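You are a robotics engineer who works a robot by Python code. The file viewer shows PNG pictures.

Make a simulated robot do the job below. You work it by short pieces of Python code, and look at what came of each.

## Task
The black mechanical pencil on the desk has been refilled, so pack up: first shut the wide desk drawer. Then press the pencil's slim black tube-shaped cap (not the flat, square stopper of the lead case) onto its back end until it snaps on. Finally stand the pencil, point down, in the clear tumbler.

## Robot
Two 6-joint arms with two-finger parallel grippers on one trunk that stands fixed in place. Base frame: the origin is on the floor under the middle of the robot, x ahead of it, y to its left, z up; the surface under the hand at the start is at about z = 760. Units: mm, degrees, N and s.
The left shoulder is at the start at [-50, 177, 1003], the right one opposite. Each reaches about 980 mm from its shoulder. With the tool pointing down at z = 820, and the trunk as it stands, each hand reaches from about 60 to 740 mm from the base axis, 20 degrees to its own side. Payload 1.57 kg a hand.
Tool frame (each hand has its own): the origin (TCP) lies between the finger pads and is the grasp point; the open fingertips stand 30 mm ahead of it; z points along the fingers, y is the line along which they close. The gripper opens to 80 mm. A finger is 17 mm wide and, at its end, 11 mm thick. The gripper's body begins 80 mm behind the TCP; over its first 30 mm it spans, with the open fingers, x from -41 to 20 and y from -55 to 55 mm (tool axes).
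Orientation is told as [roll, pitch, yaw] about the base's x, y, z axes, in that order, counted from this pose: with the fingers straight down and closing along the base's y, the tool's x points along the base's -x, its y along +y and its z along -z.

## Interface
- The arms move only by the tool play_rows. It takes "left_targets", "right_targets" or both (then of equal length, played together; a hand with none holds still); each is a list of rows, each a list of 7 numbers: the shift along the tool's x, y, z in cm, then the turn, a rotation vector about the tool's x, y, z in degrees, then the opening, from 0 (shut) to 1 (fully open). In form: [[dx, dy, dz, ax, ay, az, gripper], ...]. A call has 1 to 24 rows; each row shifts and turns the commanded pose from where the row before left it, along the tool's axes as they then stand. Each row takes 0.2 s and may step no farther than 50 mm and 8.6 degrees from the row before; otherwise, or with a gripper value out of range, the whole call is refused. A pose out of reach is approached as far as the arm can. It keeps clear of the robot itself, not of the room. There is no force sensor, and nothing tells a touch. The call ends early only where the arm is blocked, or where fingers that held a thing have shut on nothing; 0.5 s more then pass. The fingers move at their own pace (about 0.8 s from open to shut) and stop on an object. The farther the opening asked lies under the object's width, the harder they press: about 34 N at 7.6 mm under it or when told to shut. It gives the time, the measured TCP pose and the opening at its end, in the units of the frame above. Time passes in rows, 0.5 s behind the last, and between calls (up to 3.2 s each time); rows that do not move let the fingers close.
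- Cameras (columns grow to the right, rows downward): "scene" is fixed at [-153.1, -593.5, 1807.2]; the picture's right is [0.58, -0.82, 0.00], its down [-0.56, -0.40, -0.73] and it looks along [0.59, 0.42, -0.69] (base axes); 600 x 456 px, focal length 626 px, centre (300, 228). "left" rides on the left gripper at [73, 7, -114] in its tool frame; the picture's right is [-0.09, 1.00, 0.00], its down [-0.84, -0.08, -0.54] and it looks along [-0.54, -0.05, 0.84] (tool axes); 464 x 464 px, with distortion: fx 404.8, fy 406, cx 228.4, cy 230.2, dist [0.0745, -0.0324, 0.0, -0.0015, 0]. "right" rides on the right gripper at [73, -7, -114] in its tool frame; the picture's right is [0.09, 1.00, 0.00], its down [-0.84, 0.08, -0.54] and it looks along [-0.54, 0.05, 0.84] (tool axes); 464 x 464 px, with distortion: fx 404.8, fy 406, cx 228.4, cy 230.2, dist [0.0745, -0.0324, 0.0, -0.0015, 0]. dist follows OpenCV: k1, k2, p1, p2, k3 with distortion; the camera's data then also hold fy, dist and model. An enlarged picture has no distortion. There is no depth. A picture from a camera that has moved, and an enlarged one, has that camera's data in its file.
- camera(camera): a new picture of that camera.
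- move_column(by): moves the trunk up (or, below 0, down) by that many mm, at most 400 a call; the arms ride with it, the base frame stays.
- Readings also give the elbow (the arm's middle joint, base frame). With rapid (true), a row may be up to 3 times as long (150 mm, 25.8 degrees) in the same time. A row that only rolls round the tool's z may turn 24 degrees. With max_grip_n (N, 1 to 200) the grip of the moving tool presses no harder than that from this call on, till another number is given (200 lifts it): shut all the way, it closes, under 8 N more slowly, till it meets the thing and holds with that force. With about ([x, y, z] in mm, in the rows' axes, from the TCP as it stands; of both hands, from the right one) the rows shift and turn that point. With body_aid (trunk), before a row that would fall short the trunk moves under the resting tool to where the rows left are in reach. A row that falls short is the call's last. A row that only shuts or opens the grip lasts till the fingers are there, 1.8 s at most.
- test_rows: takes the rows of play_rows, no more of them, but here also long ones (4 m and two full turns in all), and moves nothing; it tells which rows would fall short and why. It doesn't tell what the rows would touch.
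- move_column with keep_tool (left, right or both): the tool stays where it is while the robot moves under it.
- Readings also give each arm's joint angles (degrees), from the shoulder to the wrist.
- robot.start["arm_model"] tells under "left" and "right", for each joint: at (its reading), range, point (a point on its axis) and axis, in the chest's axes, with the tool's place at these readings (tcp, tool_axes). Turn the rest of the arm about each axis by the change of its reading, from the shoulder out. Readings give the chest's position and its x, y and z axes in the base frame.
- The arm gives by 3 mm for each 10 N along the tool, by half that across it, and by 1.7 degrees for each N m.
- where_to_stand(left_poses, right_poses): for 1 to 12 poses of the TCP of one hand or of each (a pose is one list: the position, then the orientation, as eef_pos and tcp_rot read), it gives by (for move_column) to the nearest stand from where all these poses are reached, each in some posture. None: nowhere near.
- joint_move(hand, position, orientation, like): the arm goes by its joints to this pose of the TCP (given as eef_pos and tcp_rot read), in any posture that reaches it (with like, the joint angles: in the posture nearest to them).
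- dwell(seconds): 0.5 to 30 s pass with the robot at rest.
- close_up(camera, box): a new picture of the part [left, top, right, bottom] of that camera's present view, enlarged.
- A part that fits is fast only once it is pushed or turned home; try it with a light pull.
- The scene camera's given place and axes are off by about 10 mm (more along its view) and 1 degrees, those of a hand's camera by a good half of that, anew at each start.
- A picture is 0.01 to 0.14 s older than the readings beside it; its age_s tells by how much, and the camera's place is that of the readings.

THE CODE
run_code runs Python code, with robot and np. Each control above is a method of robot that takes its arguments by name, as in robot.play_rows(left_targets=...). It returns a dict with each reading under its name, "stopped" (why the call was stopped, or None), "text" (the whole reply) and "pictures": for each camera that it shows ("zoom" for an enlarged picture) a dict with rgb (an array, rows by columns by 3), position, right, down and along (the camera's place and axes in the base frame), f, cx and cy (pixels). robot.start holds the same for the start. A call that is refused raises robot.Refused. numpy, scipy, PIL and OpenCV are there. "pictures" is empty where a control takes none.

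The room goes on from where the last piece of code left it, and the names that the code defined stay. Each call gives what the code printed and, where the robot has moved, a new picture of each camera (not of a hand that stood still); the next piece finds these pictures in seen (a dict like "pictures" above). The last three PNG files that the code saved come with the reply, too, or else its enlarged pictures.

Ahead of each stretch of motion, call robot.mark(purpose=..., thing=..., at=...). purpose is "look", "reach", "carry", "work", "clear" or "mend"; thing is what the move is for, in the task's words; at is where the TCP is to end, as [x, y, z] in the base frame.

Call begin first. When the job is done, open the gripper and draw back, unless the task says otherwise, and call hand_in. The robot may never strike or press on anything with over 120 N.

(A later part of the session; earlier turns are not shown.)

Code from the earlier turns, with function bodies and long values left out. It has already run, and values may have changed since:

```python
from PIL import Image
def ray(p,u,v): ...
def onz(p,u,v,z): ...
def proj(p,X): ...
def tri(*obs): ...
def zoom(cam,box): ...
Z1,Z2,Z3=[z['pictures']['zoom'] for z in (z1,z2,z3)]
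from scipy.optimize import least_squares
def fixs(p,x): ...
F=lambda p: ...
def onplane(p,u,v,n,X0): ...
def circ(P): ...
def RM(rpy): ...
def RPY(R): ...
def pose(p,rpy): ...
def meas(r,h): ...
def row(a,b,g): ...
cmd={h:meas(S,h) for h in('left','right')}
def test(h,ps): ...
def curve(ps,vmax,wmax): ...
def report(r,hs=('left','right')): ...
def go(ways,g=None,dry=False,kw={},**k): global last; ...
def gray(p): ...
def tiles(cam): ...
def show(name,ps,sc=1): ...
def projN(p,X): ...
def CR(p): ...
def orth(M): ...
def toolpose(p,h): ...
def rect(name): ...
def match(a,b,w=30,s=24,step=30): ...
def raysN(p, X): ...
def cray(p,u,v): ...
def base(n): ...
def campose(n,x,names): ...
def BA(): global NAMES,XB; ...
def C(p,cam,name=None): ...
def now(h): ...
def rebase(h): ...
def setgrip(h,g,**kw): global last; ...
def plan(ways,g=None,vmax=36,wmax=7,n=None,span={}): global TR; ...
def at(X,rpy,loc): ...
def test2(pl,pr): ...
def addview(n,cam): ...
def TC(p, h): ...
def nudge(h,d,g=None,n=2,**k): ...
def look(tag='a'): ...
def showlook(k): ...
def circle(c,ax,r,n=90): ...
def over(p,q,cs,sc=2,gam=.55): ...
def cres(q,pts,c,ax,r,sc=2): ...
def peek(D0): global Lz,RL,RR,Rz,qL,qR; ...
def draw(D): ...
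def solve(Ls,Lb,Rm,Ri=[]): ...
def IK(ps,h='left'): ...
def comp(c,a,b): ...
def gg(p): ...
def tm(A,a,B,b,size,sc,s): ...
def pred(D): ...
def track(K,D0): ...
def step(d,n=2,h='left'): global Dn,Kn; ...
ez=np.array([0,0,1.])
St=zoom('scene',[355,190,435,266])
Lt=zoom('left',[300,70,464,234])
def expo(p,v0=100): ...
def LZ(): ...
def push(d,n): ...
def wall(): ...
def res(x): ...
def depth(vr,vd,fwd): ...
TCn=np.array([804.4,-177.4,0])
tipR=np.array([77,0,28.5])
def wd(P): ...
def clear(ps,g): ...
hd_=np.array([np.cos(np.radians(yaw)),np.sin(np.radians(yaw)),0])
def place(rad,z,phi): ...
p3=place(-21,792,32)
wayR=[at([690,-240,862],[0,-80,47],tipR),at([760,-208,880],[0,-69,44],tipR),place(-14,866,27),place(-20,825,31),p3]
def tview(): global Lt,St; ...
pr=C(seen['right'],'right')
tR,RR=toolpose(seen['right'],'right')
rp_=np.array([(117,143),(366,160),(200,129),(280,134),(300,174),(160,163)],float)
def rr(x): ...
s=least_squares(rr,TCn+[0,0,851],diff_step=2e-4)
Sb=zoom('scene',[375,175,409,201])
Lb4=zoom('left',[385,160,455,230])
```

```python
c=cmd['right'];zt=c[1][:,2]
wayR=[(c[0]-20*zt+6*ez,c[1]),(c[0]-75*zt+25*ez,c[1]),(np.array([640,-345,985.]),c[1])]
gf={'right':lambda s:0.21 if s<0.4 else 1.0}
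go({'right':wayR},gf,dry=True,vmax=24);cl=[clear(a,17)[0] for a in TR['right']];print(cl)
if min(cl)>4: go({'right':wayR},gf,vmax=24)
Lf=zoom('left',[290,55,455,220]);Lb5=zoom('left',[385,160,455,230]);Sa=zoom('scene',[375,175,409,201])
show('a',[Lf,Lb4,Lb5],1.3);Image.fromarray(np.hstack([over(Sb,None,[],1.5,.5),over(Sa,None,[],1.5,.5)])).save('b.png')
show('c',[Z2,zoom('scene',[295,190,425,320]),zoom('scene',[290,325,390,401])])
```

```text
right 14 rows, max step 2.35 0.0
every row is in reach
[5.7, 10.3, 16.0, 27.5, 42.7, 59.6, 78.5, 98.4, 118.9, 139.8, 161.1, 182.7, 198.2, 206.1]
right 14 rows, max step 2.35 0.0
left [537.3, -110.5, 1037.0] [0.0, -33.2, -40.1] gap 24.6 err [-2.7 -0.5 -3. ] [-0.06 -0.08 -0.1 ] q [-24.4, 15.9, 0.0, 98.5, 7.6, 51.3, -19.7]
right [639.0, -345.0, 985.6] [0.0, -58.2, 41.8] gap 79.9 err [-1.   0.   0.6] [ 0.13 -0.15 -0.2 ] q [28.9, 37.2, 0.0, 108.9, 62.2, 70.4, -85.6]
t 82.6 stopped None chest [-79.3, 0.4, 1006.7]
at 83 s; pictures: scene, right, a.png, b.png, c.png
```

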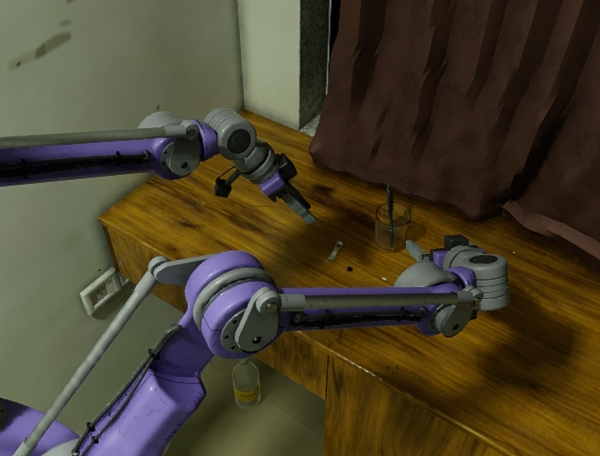

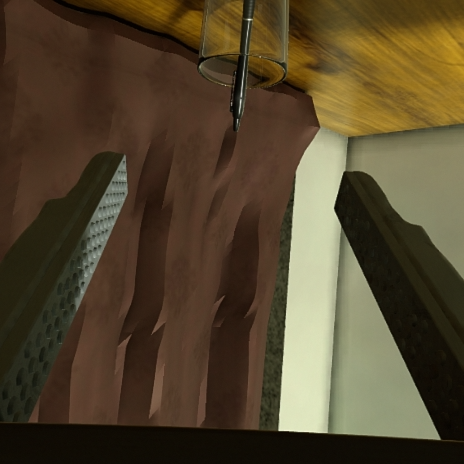

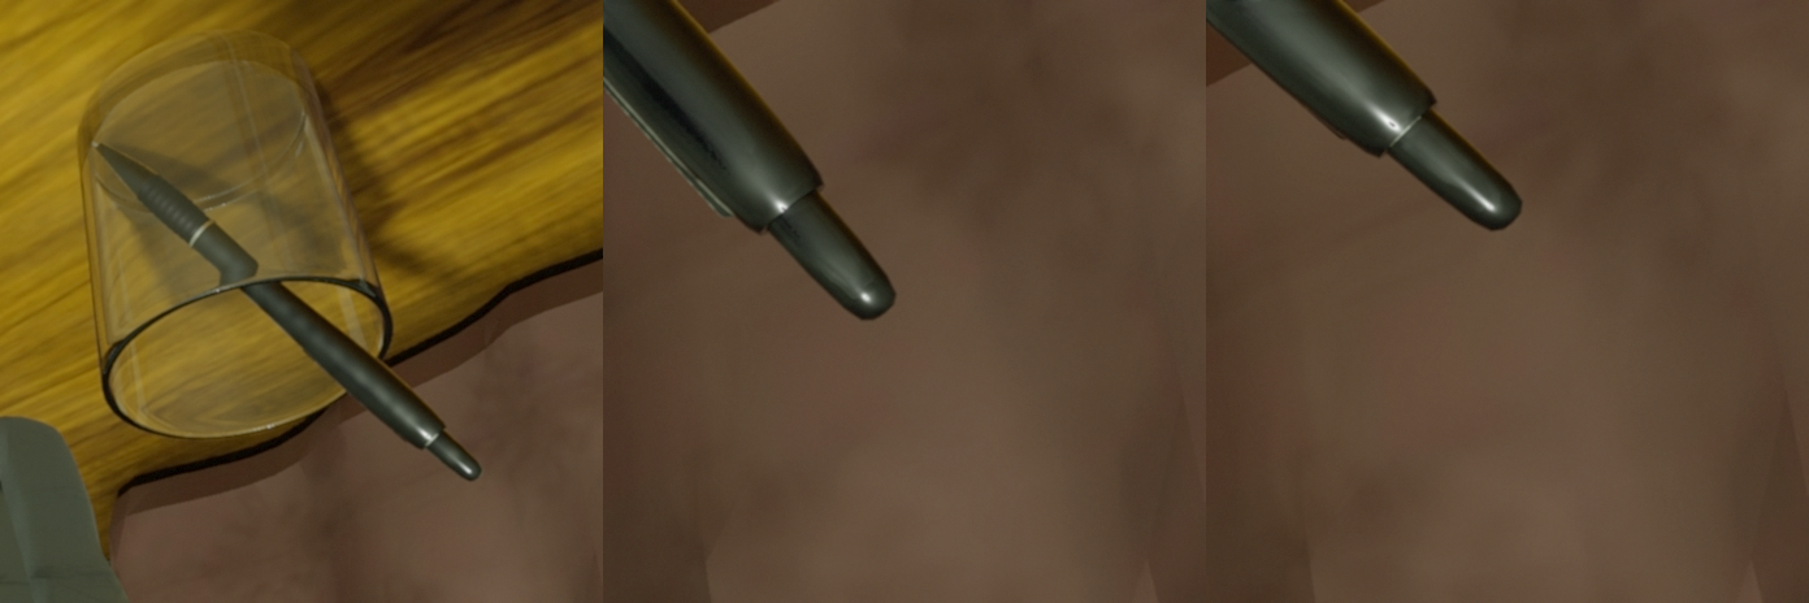

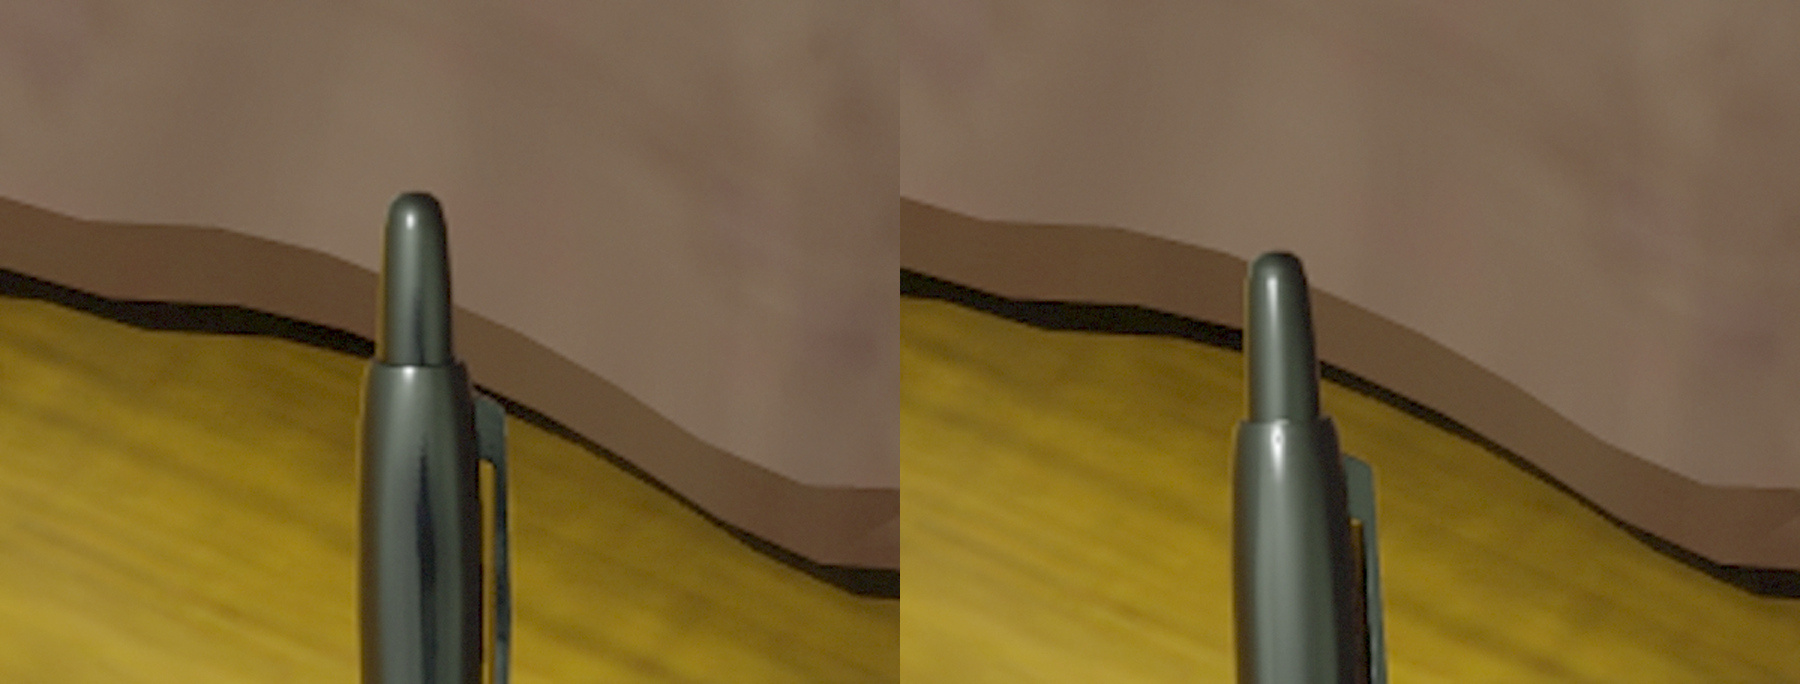

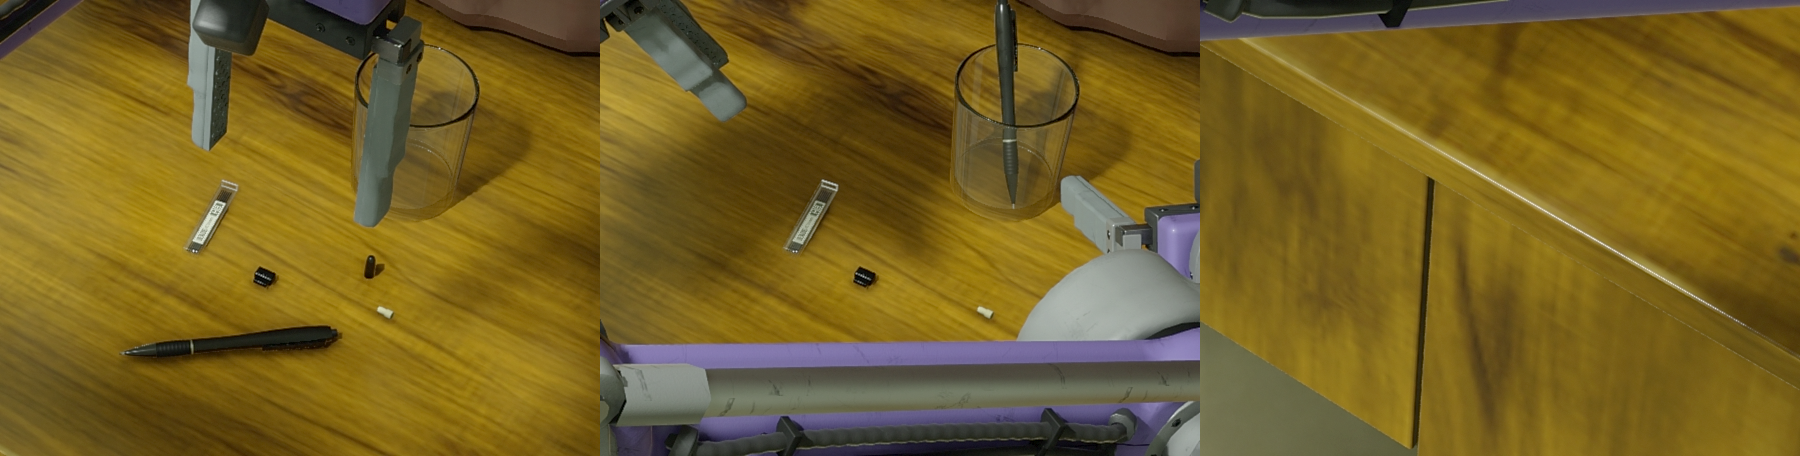

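Request:
hand_in()

```text
Handed in.
```

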